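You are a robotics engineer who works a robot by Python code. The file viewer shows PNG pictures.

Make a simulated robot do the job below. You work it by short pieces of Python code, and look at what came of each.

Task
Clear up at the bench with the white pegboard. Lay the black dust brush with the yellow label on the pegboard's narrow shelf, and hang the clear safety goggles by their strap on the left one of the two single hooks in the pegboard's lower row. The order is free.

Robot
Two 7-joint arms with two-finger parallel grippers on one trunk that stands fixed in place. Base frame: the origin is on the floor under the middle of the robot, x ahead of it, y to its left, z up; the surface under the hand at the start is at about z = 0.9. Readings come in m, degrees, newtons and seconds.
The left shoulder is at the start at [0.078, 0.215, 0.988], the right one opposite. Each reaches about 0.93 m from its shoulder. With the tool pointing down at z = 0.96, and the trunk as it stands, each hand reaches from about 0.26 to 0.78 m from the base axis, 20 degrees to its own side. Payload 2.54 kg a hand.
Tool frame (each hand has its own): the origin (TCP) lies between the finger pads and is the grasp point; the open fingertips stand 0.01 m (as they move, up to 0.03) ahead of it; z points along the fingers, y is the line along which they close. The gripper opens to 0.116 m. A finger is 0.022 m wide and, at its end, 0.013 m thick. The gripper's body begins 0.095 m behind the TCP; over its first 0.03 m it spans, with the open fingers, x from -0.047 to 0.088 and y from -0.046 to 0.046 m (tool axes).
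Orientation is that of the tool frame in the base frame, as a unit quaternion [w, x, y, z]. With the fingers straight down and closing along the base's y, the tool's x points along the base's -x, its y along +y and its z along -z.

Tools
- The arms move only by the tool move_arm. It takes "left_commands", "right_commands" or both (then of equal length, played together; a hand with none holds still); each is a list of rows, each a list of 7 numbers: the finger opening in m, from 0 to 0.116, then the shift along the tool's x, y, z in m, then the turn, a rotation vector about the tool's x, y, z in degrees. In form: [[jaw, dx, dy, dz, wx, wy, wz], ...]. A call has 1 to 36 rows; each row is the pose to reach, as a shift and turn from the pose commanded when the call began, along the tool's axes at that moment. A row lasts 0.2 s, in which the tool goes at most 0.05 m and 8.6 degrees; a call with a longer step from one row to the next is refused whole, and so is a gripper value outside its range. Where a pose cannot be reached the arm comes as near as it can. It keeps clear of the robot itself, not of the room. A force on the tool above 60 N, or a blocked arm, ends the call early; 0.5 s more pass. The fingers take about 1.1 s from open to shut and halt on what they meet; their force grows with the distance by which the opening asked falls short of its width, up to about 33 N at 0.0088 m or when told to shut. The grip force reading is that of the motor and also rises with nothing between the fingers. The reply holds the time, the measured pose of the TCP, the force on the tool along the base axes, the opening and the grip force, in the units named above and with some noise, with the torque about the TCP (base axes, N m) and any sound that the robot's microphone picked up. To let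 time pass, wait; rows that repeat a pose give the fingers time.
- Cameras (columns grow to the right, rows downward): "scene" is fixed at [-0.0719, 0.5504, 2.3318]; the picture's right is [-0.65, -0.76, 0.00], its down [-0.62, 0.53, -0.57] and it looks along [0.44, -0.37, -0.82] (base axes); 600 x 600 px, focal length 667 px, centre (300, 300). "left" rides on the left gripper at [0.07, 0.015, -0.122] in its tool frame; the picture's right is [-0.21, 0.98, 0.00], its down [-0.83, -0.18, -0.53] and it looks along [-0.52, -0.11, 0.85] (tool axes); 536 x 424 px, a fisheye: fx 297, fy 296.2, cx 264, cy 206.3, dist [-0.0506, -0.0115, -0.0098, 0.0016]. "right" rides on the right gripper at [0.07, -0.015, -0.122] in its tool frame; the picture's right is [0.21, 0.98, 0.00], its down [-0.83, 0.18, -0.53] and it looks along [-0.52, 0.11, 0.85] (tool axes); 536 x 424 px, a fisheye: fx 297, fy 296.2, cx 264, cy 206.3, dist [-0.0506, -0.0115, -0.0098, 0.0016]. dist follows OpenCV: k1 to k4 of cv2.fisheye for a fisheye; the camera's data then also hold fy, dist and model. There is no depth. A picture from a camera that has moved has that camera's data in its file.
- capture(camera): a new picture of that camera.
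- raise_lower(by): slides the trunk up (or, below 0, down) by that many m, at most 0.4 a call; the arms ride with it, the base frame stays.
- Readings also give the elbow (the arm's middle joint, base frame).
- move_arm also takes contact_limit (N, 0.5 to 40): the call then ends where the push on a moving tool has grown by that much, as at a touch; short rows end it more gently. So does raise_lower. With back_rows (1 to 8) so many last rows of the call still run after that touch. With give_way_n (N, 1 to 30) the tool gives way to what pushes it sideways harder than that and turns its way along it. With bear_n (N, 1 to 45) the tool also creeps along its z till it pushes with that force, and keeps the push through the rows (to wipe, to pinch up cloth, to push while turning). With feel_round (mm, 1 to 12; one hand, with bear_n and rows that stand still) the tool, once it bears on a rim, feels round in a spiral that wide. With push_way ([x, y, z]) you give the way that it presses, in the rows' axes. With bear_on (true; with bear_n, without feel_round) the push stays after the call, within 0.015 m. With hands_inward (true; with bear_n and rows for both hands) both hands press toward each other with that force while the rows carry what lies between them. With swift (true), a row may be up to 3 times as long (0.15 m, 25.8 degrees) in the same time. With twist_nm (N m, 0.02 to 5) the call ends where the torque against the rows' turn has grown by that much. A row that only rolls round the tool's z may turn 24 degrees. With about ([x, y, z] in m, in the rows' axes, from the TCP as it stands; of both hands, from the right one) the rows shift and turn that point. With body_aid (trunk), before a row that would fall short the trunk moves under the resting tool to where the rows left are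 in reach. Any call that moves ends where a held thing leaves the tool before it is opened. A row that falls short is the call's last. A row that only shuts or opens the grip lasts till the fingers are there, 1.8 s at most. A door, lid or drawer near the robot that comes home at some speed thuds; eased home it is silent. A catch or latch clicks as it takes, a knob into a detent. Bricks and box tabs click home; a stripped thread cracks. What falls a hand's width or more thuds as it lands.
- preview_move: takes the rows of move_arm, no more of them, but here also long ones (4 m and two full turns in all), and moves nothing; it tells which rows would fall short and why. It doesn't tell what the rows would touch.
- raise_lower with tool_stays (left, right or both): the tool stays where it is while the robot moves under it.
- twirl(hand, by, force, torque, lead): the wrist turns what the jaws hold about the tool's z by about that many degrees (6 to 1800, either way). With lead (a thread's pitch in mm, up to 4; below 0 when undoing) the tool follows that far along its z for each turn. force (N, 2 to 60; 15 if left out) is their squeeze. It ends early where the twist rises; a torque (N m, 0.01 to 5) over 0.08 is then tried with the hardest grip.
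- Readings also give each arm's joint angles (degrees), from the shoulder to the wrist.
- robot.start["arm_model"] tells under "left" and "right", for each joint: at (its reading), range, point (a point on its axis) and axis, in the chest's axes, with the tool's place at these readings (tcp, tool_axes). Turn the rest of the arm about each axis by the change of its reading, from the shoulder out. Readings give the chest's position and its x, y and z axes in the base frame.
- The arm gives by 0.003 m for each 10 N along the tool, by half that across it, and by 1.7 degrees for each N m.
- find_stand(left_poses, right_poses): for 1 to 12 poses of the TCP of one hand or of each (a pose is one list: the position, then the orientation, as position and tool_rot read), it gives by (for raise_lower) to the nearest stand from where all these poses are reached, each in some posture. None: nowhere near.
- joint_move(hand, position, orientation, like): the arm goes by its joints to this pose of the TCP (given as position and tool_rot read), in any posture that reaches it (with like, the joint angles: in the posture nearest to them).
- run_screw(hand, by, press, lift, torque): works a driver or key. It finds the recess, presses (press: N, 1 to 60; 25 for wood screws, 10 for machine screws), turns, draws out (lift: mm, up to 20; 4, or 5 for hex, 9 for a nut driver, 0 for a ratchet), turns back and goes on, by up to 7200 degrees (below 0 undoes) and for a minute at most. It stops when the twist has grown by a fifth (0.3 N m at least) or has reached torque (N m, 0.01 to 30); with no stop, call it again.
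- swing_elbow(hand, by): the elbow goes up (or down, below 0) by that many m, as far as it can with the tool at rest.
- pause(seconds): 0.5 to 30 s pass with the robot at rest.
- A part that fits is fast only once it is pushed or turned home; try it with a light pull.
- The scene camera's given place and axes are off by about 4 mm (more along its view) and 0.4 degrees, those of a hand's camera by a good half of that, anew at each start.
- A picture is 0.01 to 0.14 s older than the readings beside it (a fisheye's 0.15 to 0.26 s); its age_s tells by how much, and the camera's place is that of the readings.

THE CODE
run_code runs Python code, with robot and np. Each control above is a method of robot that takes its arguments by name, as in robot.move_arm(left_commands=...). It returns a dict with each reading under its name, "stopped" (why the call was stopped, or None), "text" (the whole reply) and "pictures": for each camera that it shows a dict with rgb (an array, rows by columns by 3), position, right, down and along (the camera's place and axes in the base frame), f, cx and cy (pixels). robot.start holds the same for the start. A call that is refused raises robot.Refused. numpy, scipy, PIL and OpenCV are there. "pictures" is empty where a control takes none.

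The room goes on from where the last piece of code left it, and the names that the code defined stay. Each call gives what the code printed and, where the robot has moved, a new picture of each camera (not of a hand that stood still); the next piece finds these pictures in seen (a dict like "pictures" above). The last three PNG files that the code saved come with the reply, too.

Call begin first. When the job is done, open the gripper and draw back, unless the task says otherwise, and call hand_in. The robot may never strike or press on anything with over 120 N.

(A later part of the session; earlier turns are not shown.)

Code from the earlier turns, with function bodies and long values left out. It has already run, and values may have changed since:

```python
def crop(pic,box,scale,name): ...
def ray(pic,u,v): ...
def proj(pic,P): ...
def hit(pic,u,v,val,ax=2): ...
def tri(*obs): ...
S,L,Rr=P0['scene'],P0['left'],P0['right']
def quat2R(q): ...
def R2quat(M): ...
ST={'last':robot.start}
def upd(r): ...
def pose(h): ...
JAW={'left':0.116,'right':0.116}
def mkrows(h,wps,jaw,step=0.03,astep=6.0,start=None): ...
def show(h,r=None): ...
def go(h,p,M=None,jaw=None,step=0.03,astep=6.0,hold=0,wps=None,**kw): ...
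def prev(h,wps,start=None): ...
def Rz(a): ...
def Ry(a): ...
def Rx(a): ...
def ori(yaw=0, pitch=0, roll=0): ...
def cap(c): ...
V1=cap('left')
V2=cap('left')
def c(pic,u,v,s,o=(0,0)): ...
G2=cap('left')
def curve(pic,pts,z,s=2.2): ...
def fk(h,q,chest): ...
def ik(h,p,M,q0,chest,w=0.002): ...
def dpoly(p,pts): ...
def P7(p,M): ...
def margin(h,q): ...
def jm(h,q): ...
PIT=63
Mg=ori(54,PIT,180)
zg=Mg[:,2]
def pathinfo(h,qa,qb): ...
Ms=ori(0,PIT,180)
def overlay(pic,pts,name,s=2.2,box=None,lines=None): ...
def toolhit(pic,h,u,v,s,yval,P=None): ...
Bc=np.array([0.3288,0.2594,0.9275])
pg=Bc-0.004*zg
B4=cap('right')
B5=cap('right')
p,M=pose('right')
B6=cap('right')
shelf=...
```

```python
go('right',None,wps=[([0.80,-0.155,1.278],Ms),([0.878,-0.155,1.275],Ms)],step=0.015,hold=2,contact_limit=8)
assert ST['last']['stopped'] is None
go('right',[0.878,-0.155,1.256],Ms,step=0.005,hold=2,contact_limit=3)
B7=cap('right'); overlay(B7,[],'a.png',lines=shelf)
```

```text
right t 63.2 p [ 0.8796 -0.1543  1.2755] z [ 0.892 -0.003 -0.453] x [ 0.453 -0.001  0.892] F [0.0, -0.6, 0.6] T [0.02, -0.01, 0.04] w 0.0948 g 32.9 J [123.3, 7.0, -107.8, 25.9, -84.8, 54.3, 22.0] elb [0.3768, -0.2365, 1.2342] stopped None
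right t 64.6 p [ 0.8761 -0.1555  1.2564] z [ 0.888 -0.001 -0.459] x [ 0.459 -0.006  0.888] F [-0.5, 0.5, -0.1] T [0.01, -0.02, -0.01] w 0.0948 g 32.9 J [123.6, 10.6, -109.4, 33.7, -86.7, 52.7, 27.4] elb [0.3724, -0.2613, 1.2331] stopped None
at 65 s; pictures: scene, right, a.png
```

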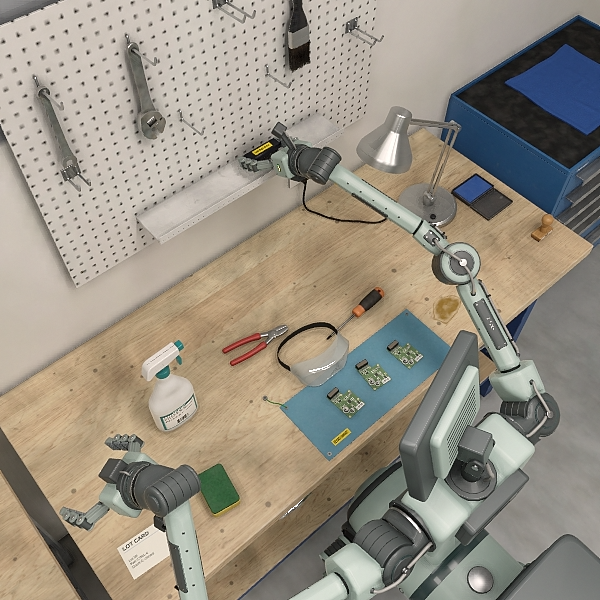

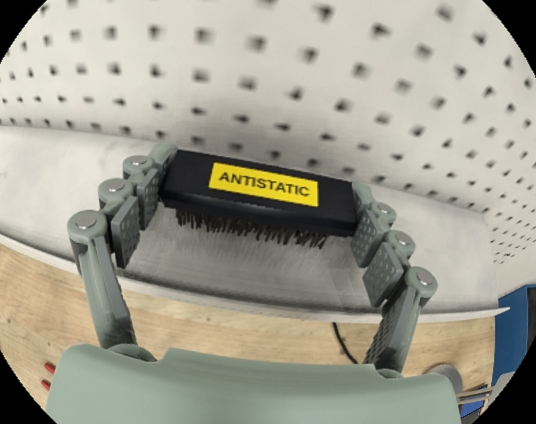

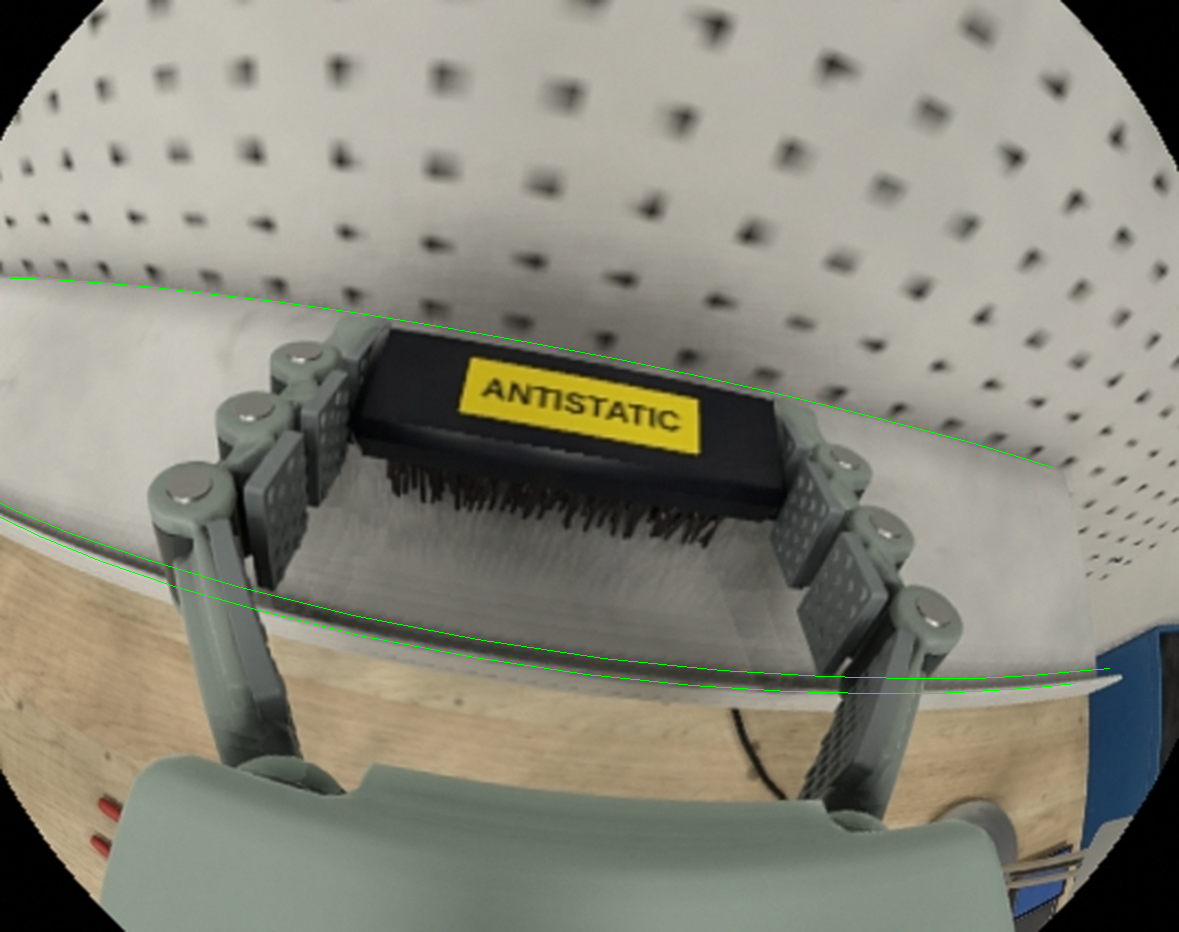

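```python
r=go('right',[0.877,-0.155,1.241],Ms,step=0.0015,contact_limit=2.5)
r=upd(robot.pause(seconds=0.6)); show('right')
```

```text
right t 65.9 p [ 0.8764 -0.1547  1.255 ] z [ 0.889 -0.002 -0.458] x [ 0.458 -0.003  0.889] F [-0.3, -0.3, 1.1] T [-0.08, 0.01, -0.01] w 0.0948 g 32.8 J [123.6, 10.9, -109.5, 34.4, -87.0, 52.5, 27.8] elb [0.3692, -0.2623, 1.2329] stopped stopped in row 4 (right hand): the force on the tool changed by as much as was asked; the commanded pose now lies on the row's line, as far along as the tool got
right t 66.5 p [ 0.8765 -0.1545  1.255 ] z [ 0.889 -0.002 -0.458] x [ 0.458 -0.003  0.889] F [0.5, 0.4, 0.7] T [-0.02, -0.01, 0.04] w 0.0948 g 33.3 J [123.6, 10.9, -109.5, 34.4, -87.0, 52.5, 27.8] elb [0.3692, -0.2623, 1.2329] stopped None
at 66 s; pictures: scene
```

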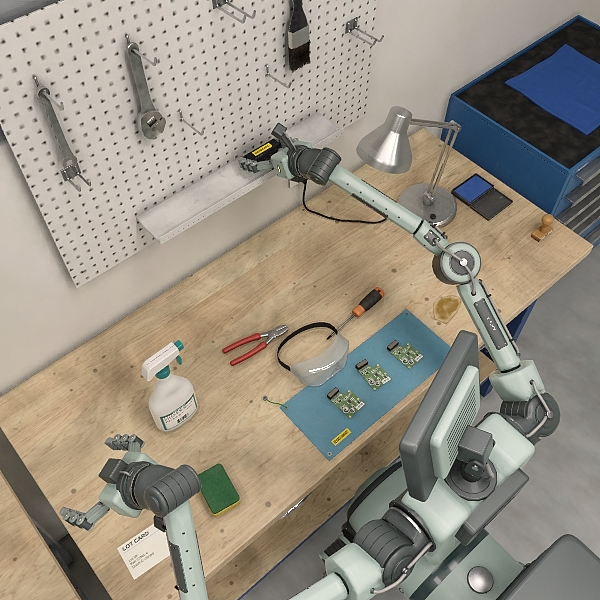

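```python
p,M=pose('right')
r=go('right',p+[0,0,-0.004],M,step=0.001,contact_limit=4)
r=upd(robot.pause(seconds=0.6)); show('right')
B8=cap('right'); overlay(B8,[],'a.png')
```

```text
right t 68.1 p [ 0.8761 -0.1542  1.2549] z [ 0.892 -0.001 -0.453] x [ 0.453 -0.002  0.892] F [-0.6, -0.2, 2.3] T [0.04, 0.01, 0.02] w 0.0948 g 32.8 J [123.7, 11.3, -109.7, 35.4, -87.4, 52.0, 28.4] elb [0.3696, -0.2666, 1.2359] stopped stopped in row 5 (right hand): the force on the tool changed by as much as was asked; the commanded pose now lies on the row's line, as far along as the tool got
right t 68.7 p [ 0.8761 -0.1544  1.2549] z [ 0.892 -0.001 -0.453] x [ 0.453 -0.002  0.892] F [0.2, 1.0, 2.8] T [0.06, -0.01, 0.01] w 0.0948 g 32.6 J [123.7, 11.3, -109.7, 35.3, -87.4, 52.0, 28.5] elb [0.3696, -0.2666, 1.2359] stopped None
at 69 s; pictures: scene, a.png
```

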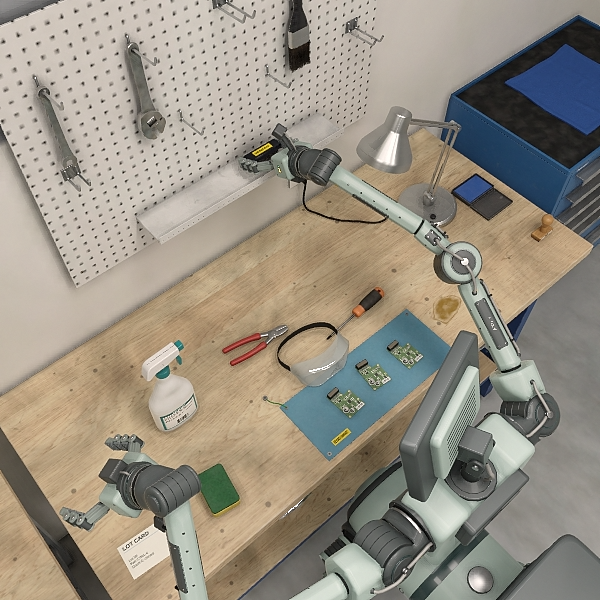

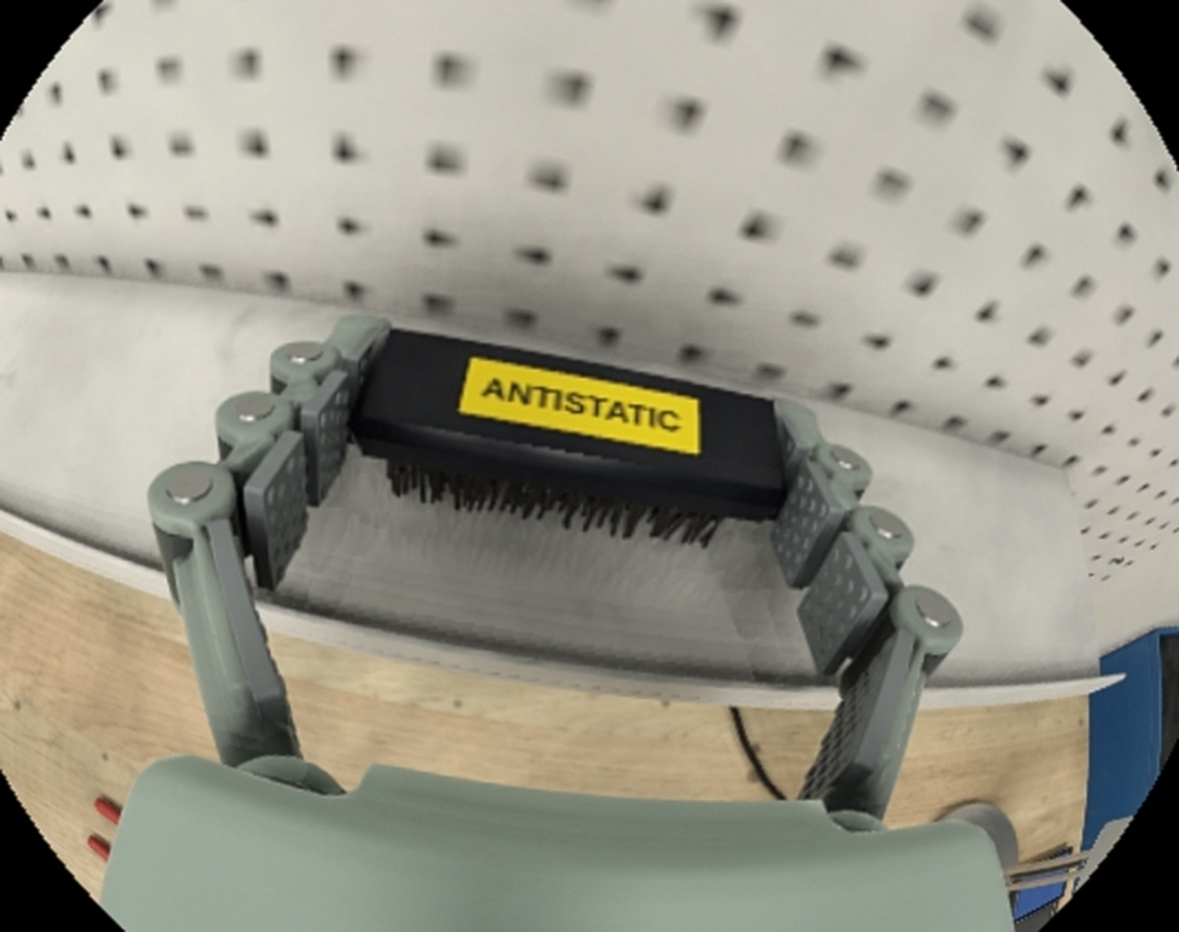

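```python
rows=[[j,0,0,0,0,0,0] for j in (0.092,0.096,0.100,0.105,0.110,0.116,0.116,0.116)]
JAW['right']=0.116
upd(robot.move_arm(right_commands=rows)); show('right')
p,M=pose('right')
go('right',None,wps=[(p-0.04*M[:,2],M),([0.76,-0.155,1.30],Ms)],step=0.015,hold=2)
B9=cap('right'); overlay(B9,[],'a.png')
```

```text
right t 71.7 p [ 0.8776 -0.1552  1.2537] z [ 0.889  0.002 -0.458] x [ 0.458 -0.004  0.889] F [-0.9, -0.1, 0.0] T [0.01, -0.01, 0.01] w 0.1163 g 0.0 J [123.5, 10.9, -109.5, 34.4, -87.1, 52.4, 27.9] elb [0.3682, -0.2635, 1.2347] stopped None
right t 74.2 p [ 0.7592 -0.153   1.2997] z [ 0.89  -0.005 -0.455] x [0.455 0.003 0.89 ] F [0.2, -0.3, -0.3] T [0.01, -0.01, 0.02] w 0.1163 g 0.0 J [138.7, 25.3, -111.3, 67.6, -92.5, 60.1, 45.3] elb [0.2966, -0.3468, 1.2869] stopped None
at 74 s; pictures: scene, right, a.png
```

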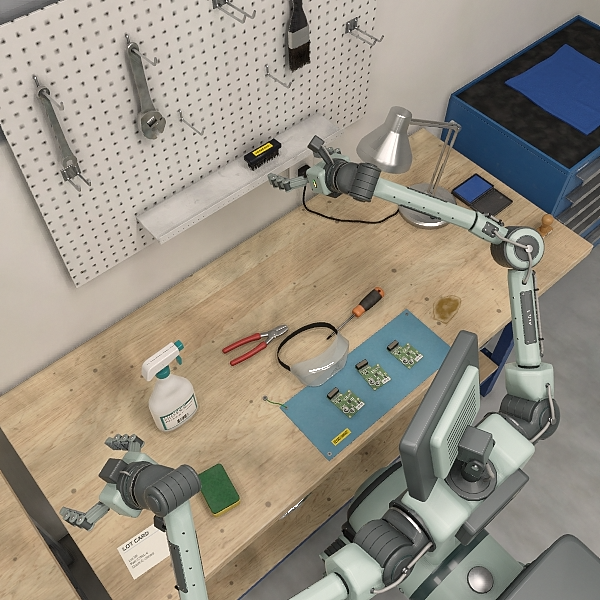

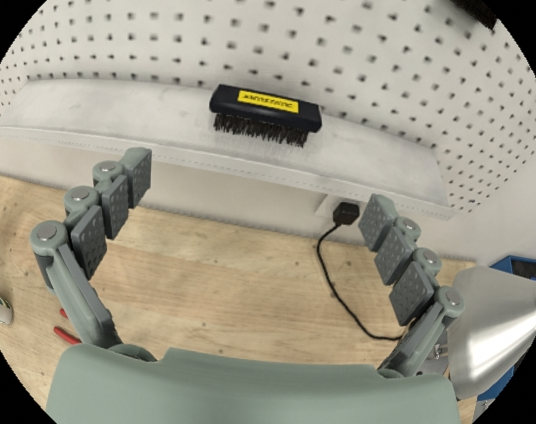

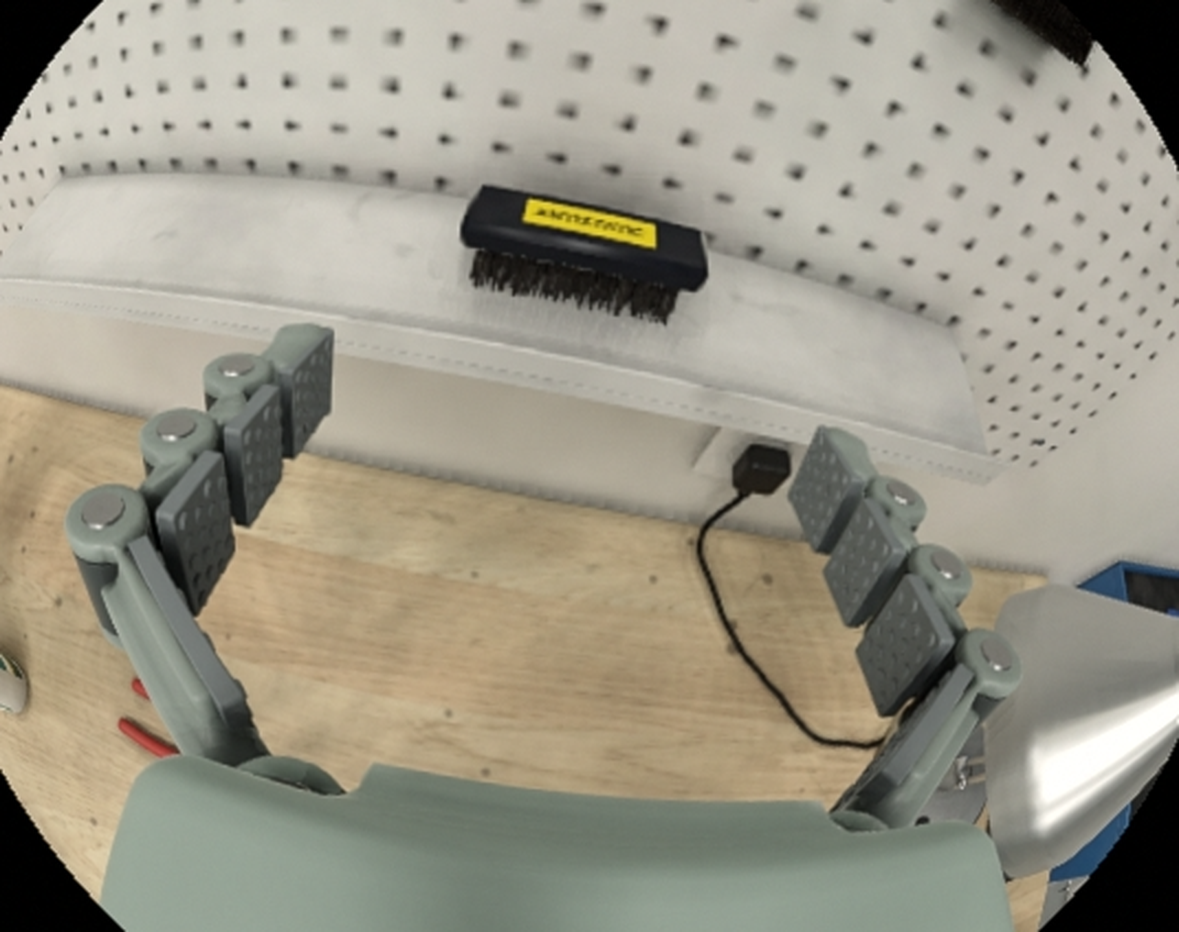

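```python
go('right',None,wps=[([0.72,-0.12,1.33],ori(10,85,180)),([0.76,-0.07,1.39],ori(20,108,180))],hold=3)
H1=cap('right')
hookpts=[[0.8487,0.0118,1.437],[0.8556,0.0134,1.4191],[0.924,0.0148,1.4152],[0.9272,0.014,1.4367]]
overlay(H1,hookpts,'a.png')
print('pliers tip',hit(*c(G2,580,540,2.2),0.905),hit(*c(G2,620,517,2.2),0.905),'driver tip',hit(*c(G2,432,377,2.2),0.903))
```

```text
right t 76.9 p [ 0.7611 -0.0715  1.3902] z [0.893 0.326 0.31 ] x [-0.292 -0.104  0.951] F [-0.4, 0.6, 0.8] T [0.01, 0.01, 0.04] w 0.1163 g 0.0 J [125.2, 32.9, -98.7, 81.9, -163.3, 29.1, 92.2] elb [0.328, -0.3879, 1.2195] stopped None
pliers tip [ 0.6458 -0.0275  0.905 ] [ 0.6376 -0.0059  0.905 ] driver tip [ 0.5526 -0.0809  0.903 ]
at 77 s; pictures: scene, right, a.png
```

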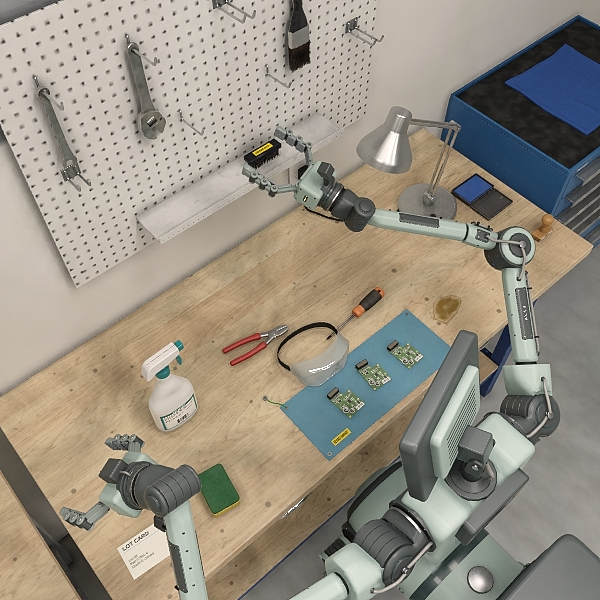

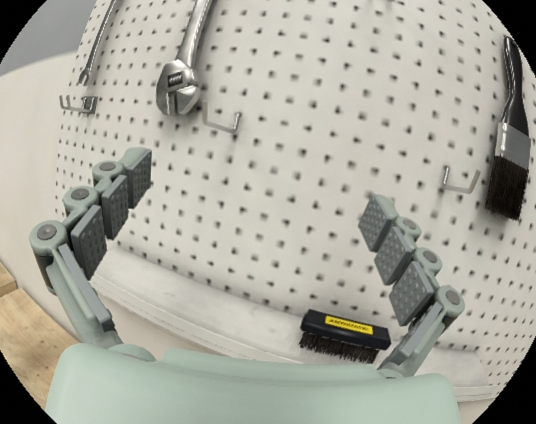

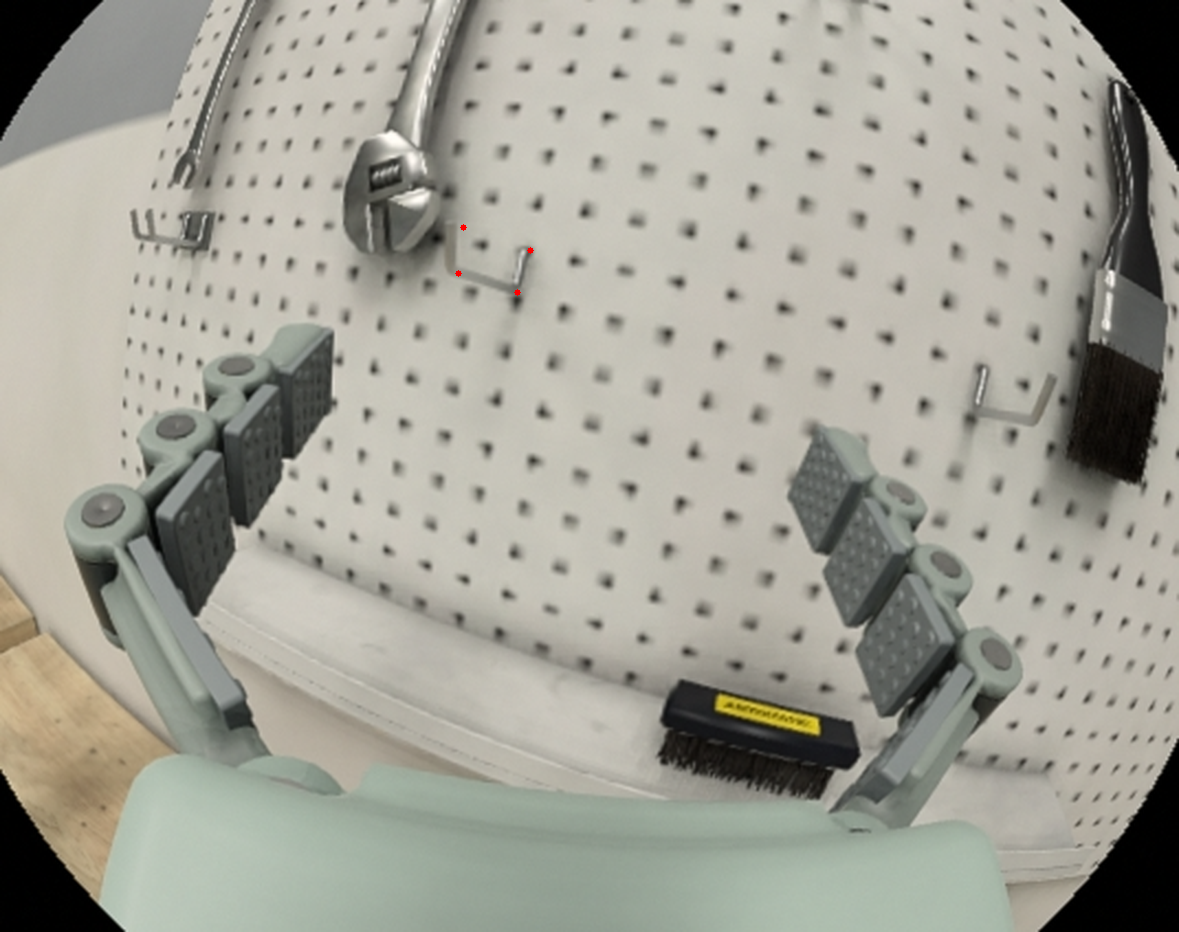

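```python
for n,a,b,d,e in [('tip',(420,665),(393,628),(611,386),(452,224)),('bend',(420,636),(394,589),(606,403),(451,269)),('root',(452,612),(442,562),(546,358),(516,288))]:
    print(n,tri(c(V1,*a,2.2),c(V2,*b,2.2),c(S,*d,3),c(H1,*e,2.2)))
Mp=ori(0,0,100)
wp=[([0.66,-0.07,1.28],ori(10,70,160)),([0.60,-0.05,1.12],ori(0,25,120)),([0.612,-0.046,1.02],Mp)]
rr=prev('right',wp+[([0.612,-0.046,0.93],Mp)])
if 'every row' in rr['text']:
    go('right',None,wps=wp,jaw=0.026,hold=3)
    G5=cap('right'); 
    strap=np.array([[0.5544,-0.1038,0.93],[0.5802,-0.0993,0.92],[0.5998,-0.0811,0.912],[0.6132,-0.05,0.907],[0.6154,-0.0112,0.907],[0.6086,0.0235,0.907],[0.5869,0.0491,0.921],[0.5631,0.0586,0.93]])
    overlay(G5,strap,'a.png')
```

```text
tip (array([0.8461, 0.0135, 1.4372]), [0.0009, 0.0023, 0.0025, 0.0018])
bend (array([0.8536, 0.0146, 1.4195]), [0.0011, 0.0023, 0.0022, 0.0013])
root (array([0.9234, 0.0151, 1.4157]), [0.0005, 0.0027, 0.0028, 0.0012])
12 every row is in reach
right t 82.6 p [ 0.6108 -0.0461  1.019 ] z [-0.001  0.004 -1.   ] x [0.168 0.986 0.004] F [-0.4, -0.5, -0.2] T [-0.04, -0.01, -0.02] w 0.0265 g 0.0 J [123.1, 14.8, -111.3, 67.8, -56.1, 92.0, -32.8] elb [0.3691, -0.2867, 1.231] stopped None
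at 83 s; pictures: scene, right, a.png
```

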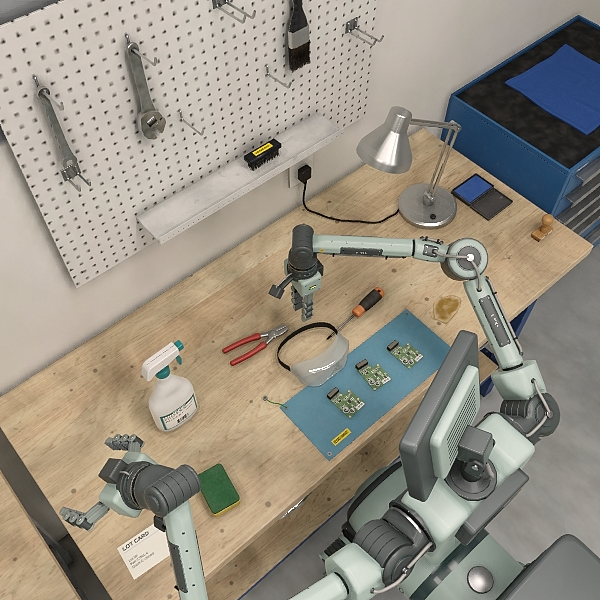

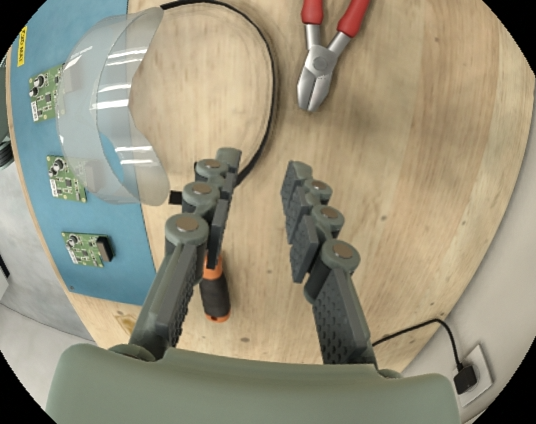

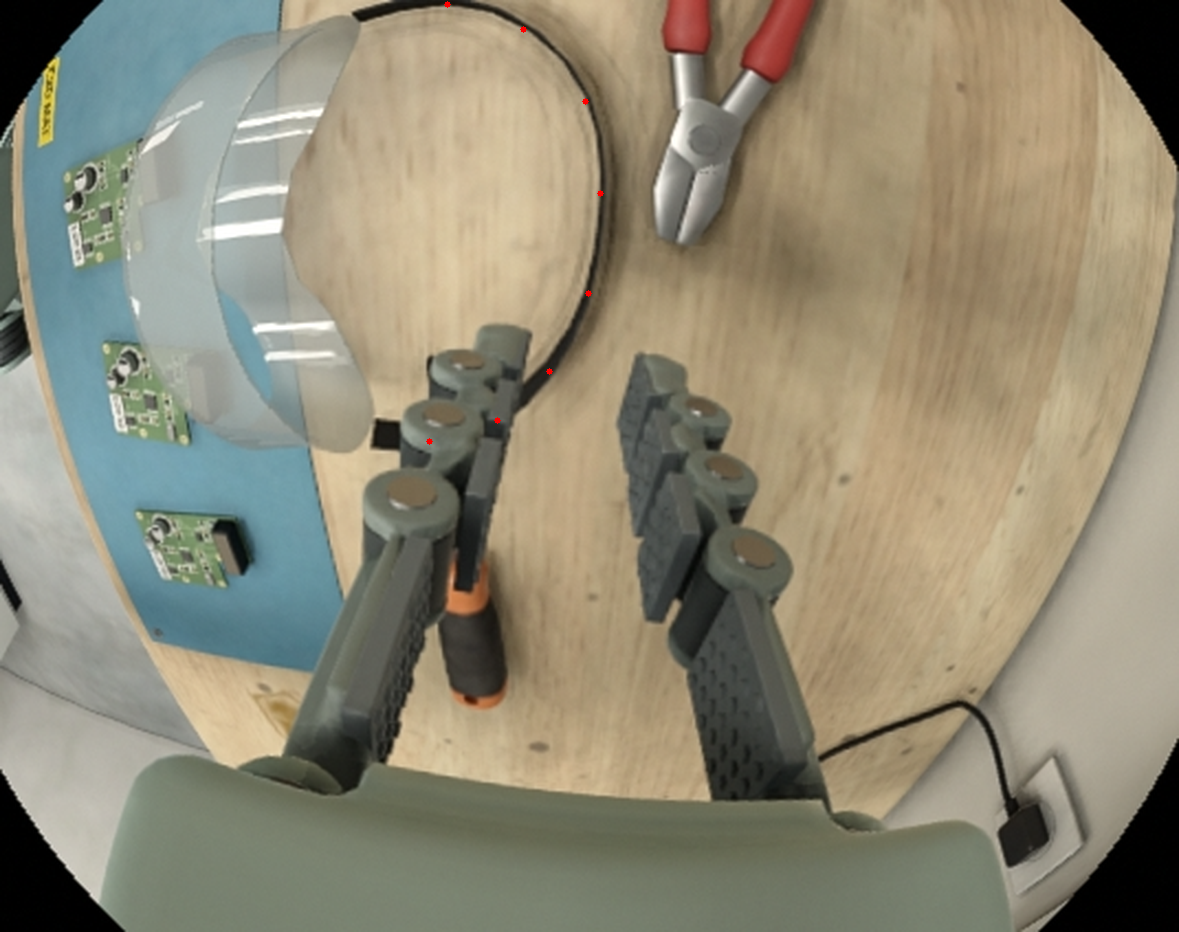

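```python
go('right',[0.6135,-0.046,0.955],Mp,step=0.015,hold=2,contact_limit=5)
G6=cap('right'); overlay(G6,strap,'a.png')
go('right',[0.6135,-0.046,0.922],Mp,step=0.002,contact_limit=3)
G7=cap('right'); overlay(G7,strap,'b.png')
```

```text
right t 85.7 p [ 0.6125 -0.0469  0.9566] z [ 0.006 -0.    -1.   ] x [0.176 0.984 0.   ] F [0.8, 0.9, -0.5] T [-0.03, -0.01, -0.03] w 0.0265 g 0.1 J [119.9, 15.9, -114.8, 73.2, -58.3, 84.7, -30.3] elb [0.3782, -0.2936, 1.2115] stopped None
right t 89.5 p [ 0.6147 -0.0455  0.9297] z [-0.003 -0.003 -1.   ] x [ 0.178  0.984 -0.003] F [-0.3, -0.5, 0.7] T [0.0, 0.02, -0.02] w 0.0257 g 0.0 J [117.7, 15.9, -115.4, 74.0, -59.6, 82.7, -29.8] elb [0.3795, -0.2925, 1.1981] stopped stopped in row 17 (right hand): the force on the tool changed by as much as was asked; the commanded pose now lies on the row's line, as far along as the tool got
at 90 s; pictures: scene, right, a.png, b.png
```

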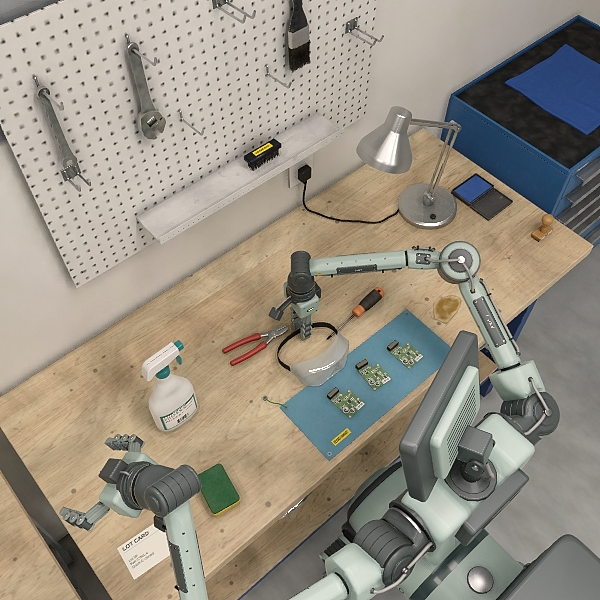

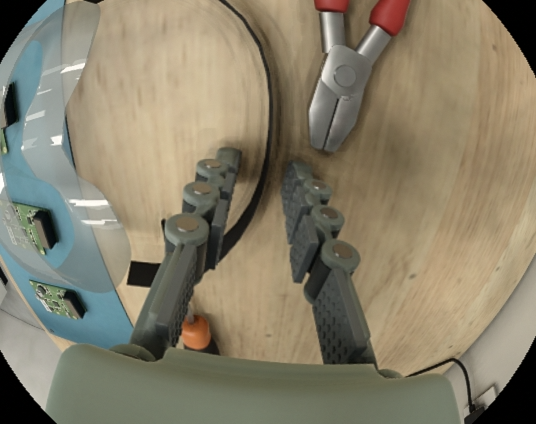

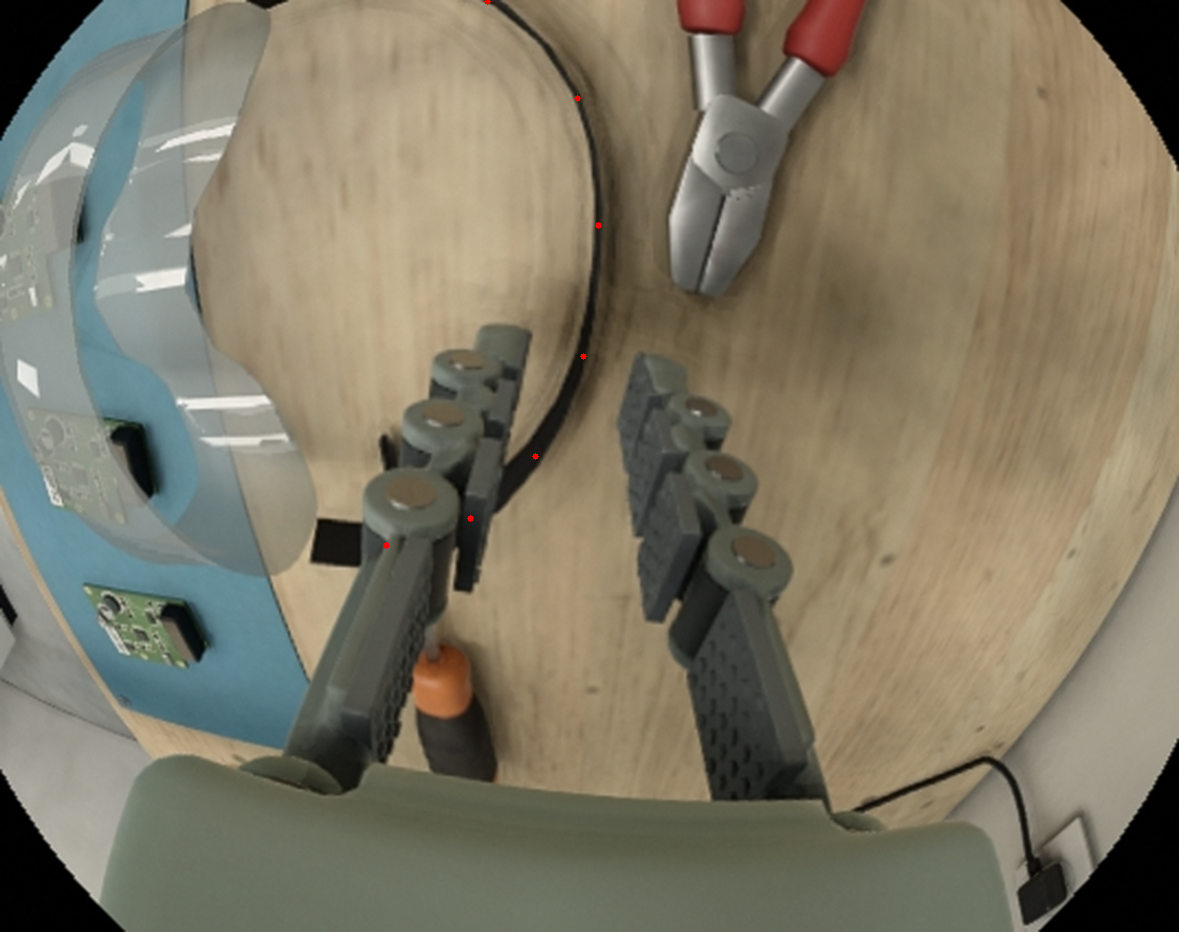

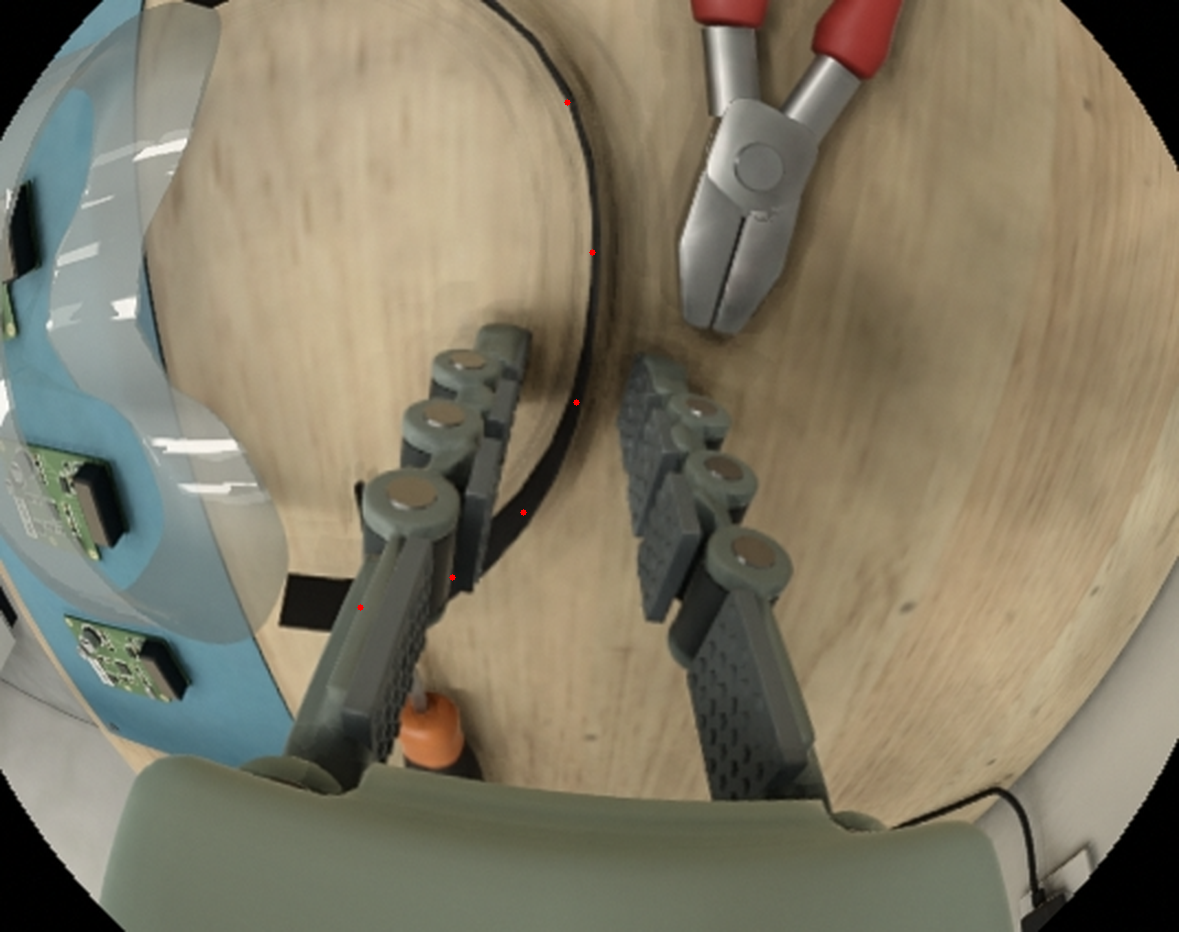

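```python
p,M=pose('right')
go('right',p+[-0.0005,0,0.0018],Mp,hold=1)
rows=[[j,0,0,0,0,0,0] for j in (0.02,0.014,0.009,0.005,0.0,0.0,0.0)]
JAW['right']=0.0
upd(robot.move_arm(right_commands=rows)); show('right')
G8=cap('right'); overlay(G8,strap,'a.png')
p,M=pose('right'); PG=(p,M)
go('right',p+[0,0,0.025],M,step=0.004,hold=3)
G9=cap('right'); overlay(G9,[],'b.png')
crop(cap('scene'),(250,270,390,410),7,'c.png')
```

```text
right t 90.0 p [ 0.6136 -0.0463  0.9313] z [-0.003 -0.005 -1.   ] x [ 0.168  0.986 -0.006] F [-0.2, -0.9, 0.9] T [0.02, 0.0, 0.02] w 0.0264 g 0.0 J [117.7, 15.9, -115.2, 74.0, -59.6, 82.9, -30.2] elb [0.3841, -0.2949, 1.2001] stopped None
right t 93.0 p [ 0.6137 -0.0463  0.9314] z [-0.003 -0.003 -1.   ] x [ 0.17   0.985 -0.003] F [0.6, -0.4, -0.6] T [0.05, -0.01, -0.07] w 0.0052 g 31.9 J [117.7, 15.9, -115.2, 74.0, -59.6, 82.9, -30.1] elb [0.3841, -0.2949, 1.2001] stopped None
right t 95.1 p [ 0.6117 -0.0457  0.9566] z [-0.    -0.006 -1.   ] x [ 0.168  0.986 -0.006] F [0.3, 0.0, -1.3] T [-0.03, -0.08, -0.02] w 0.0052 g 31.5 J [119.4, 15.7, -114.0, 72.5, -58.7, 85.5, -30.8] elb [0.3784, -0.2949, 1.209] stopped None
at 95 s; pictures: scene, right, a.png, b.png, c.png
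```

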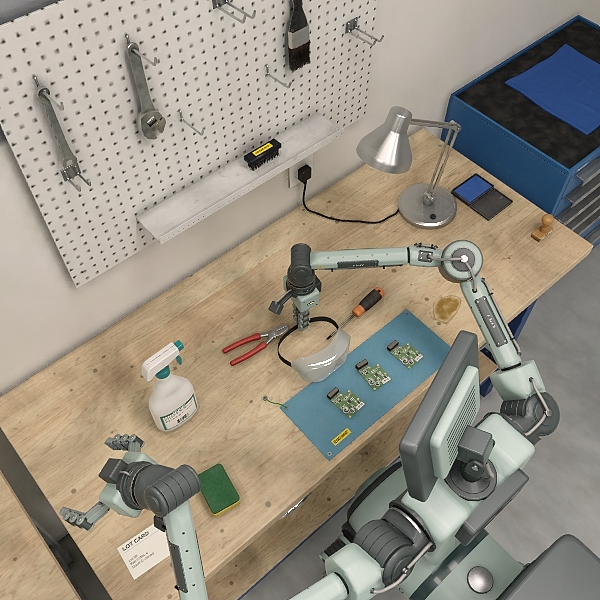

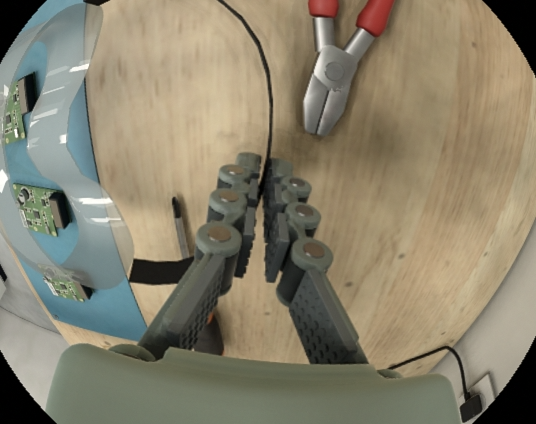

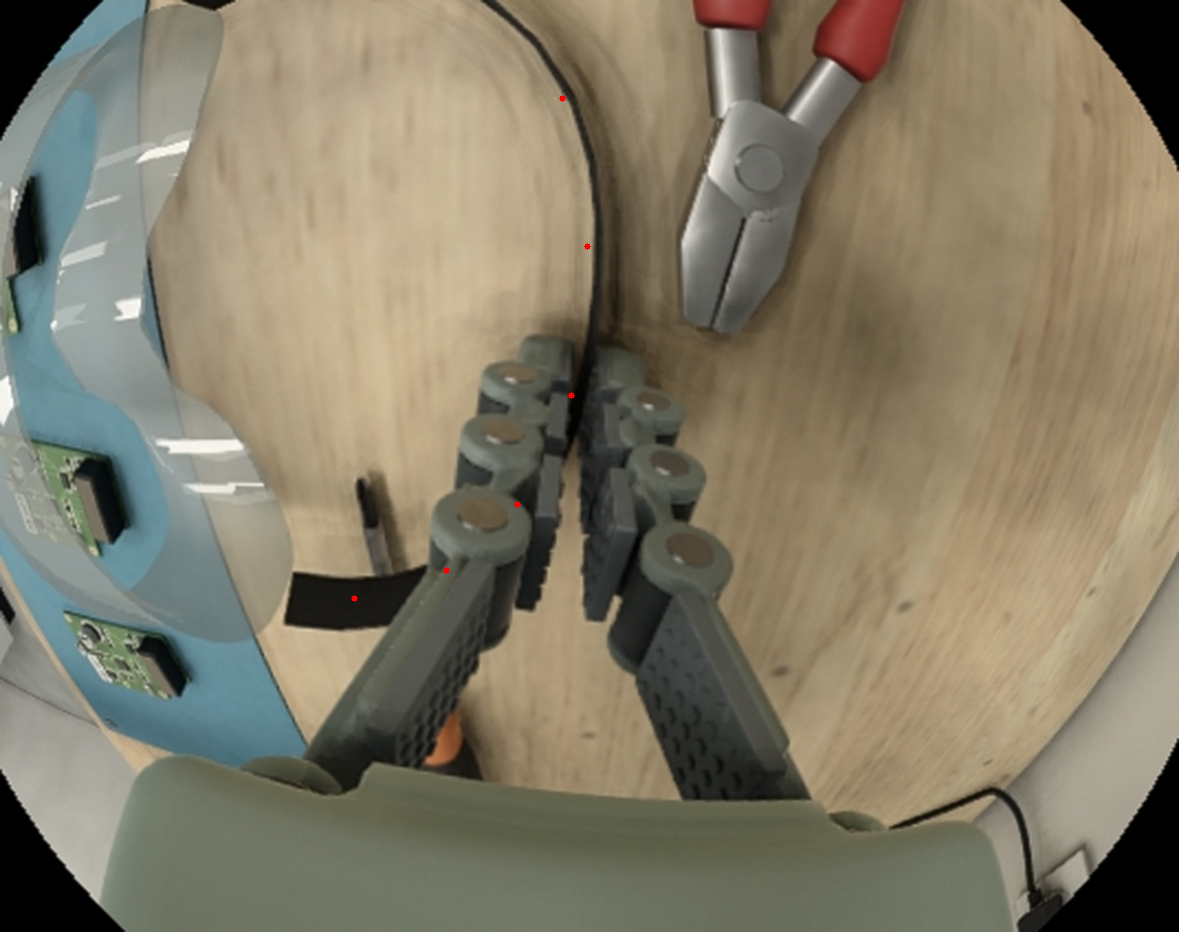

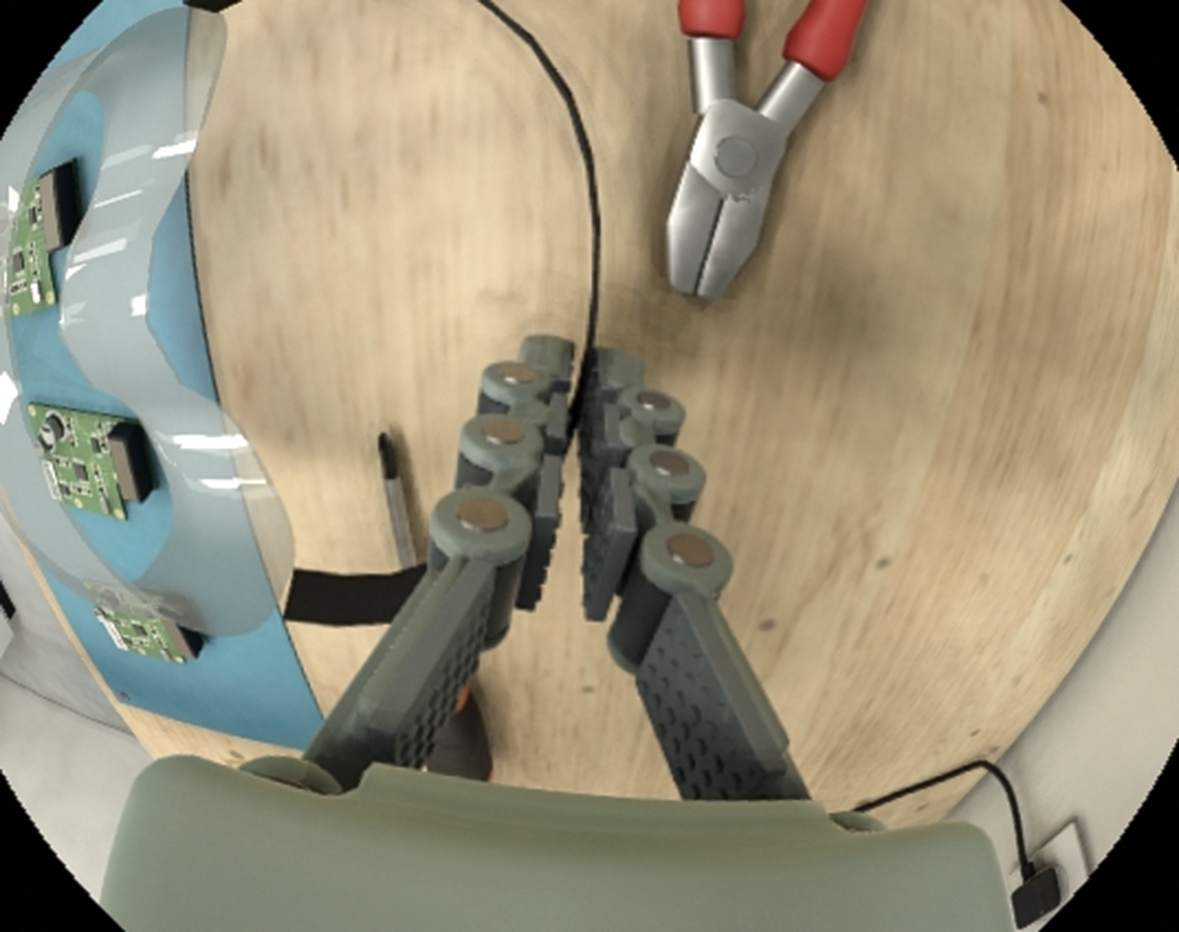

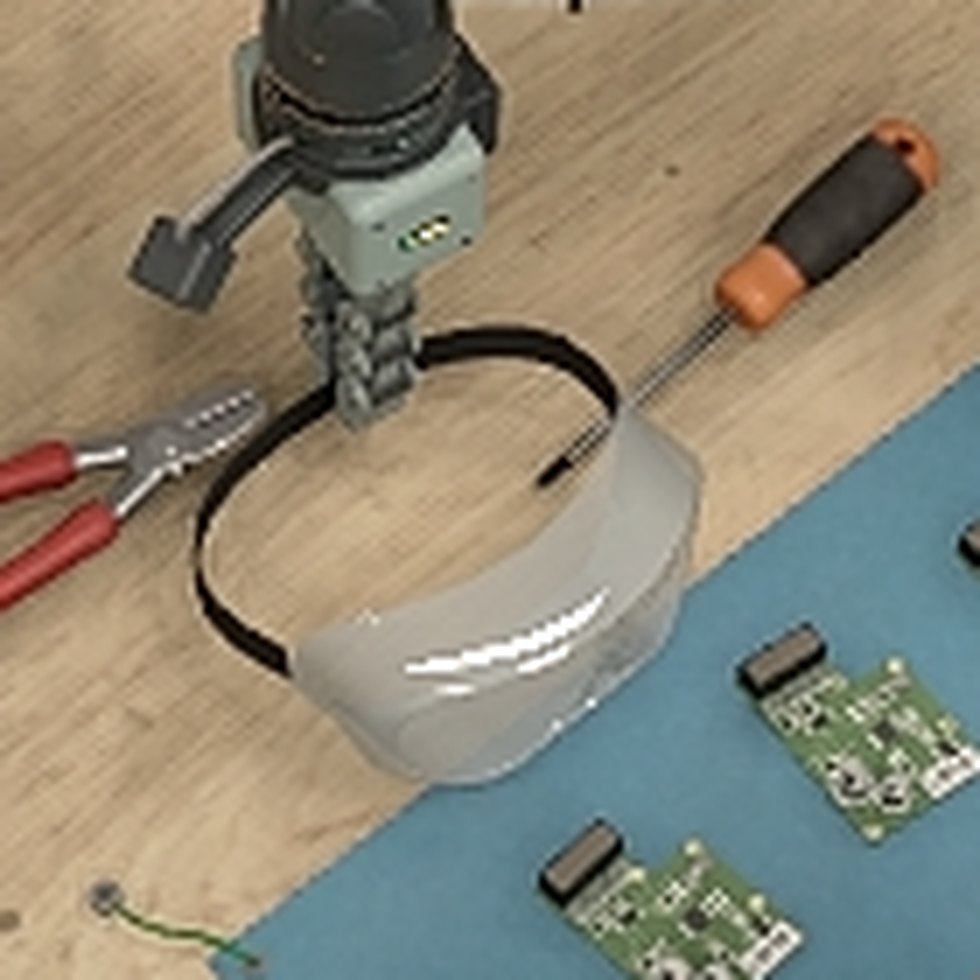

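```python
pG,MG=PG
S0=np.array([0.6152,-0.017,0.909])
body=np.array([[0.459,-0.02,0.968],[0.459,-0.02,0.91],[0.47,0.025,0.90],[0.47,-0.065,0.90],[0.49,0.055,0.96],[0.49,-0.095,0.96],[0.535,0.055,0.94],[0.535,-0.096,0.94],[0.503,-0.02,0.966]])
def gpose(Spt,yaw,pit):
    Rg=Rz(yaw)@Ry(-pit); return np.array(Spt)+Rg@(pG-S0), Rg@MG
def gpts(pts,P=None):
    p,M=P or pose('right'); return np.array([p+M@MG.T@(q-pG) for q in pts])
wpA=[gpose([0.615,-0.017,1.03],0,5),gpose([0.64,-0.017,1.18],0,45),gpose([0.68,-0.005,1.33],5,85),gpose([0.74,0.005,1.43],8,102)]
wpB=[gpose([0.81,0.014,1.455],8,102),gpose([0.876,0.014,1.455],8,102),gpose([0.876,0.014,1.415],8,102)]
for w in wpA+wpB:
    b=gpts(body,w); print(w[0],'body x',b[:,0].min().round(3),b[:,0].max().round(3),'zmin',b[:,2].min().round(3))
rr=prev('right',wpA+wpB)
```

```text
[ 0.6116 -0.0463  1.0522] body x 0.454 0.532 zmin 1.008
[ 0.6231 -0.0463  1.1948] body x 0.488 0.561 zmin 1.07
[ 0.6602 -0.0361  1.3305] body x 0.608 0.681 zmin 1.174
[ 0.7227 -0.027   1.4239] body x 0.706 0.785 zmin 1.265
[ 0.7927 -0.018   1.4489] body x 0.776 0.855 zmin 1.29
[ 0.8587 -0.018   1.4489] body x 0.842 0.921 zmin 1.29
[ 0.8587 -0.018   1.4089] body x 0.842 0.921 zmin 1.25
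13 every row is in reach
at 95 s; pictures: scene
```

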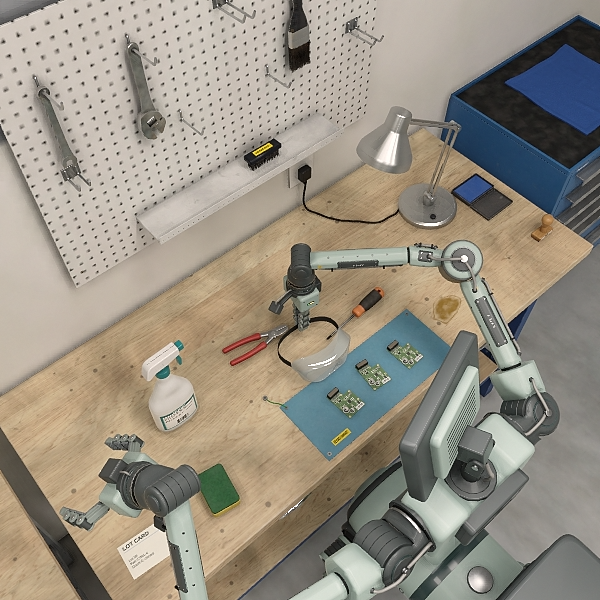

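```python
go('right',None,wps=wpA[:2],step=0.015,astep=3.5)
assert ST['last']['stopped'] is None and ST['last']['right_grip_width']>0.003
go('right',None,wps=wpA[2:],step=0.015,astep=3.5,hold=3)
hook=np.array([[0.8461,0.0135,1.4372],[0.8536,0.0146,1.4195],[0.9234,0.0151,1.4157]])
K1=cap('right'); overlay(K1,list(gpts(strap))+list(hook),'a.png')
overlay(cap('scene'),list(gpts(strap))+list(gpts(body))+list(hook),'b.png',s=5,box=(130,70,340,260))
```

```text
right t 99.4 p [ 0.6249 -0.0469  1.1943] z [ 0.705  0.003 -0.709] x [0.122 0.985 0.125] F [-1.5, -0.9, -0.7] T [-0.02, -0.06, -0.01] w 0.0052 g 32.3 J [144.8, 22.3, -111.4, 88.9, -79.8, 72.7, -16.6] elb [0.2761, -0.3295, 1.3166] stopped None
right t 104.1 p [ 0.7238 -0.0278  1.4223] z [0.97  0.13  0.207] x [-0.166  0.972  0.165] F [-0.3, -0.1, -1.3] T [0.03, -0.01, 0.03] w 0.0052 g 31.1 J [144.8, 19.3, -115.8, 80.2, -139.6, 44.0, 11.7] elb [0.2803, -0.3169, 1.3184] stopped None
at 104 s; pictures: scene, right, a.png, b.png
```

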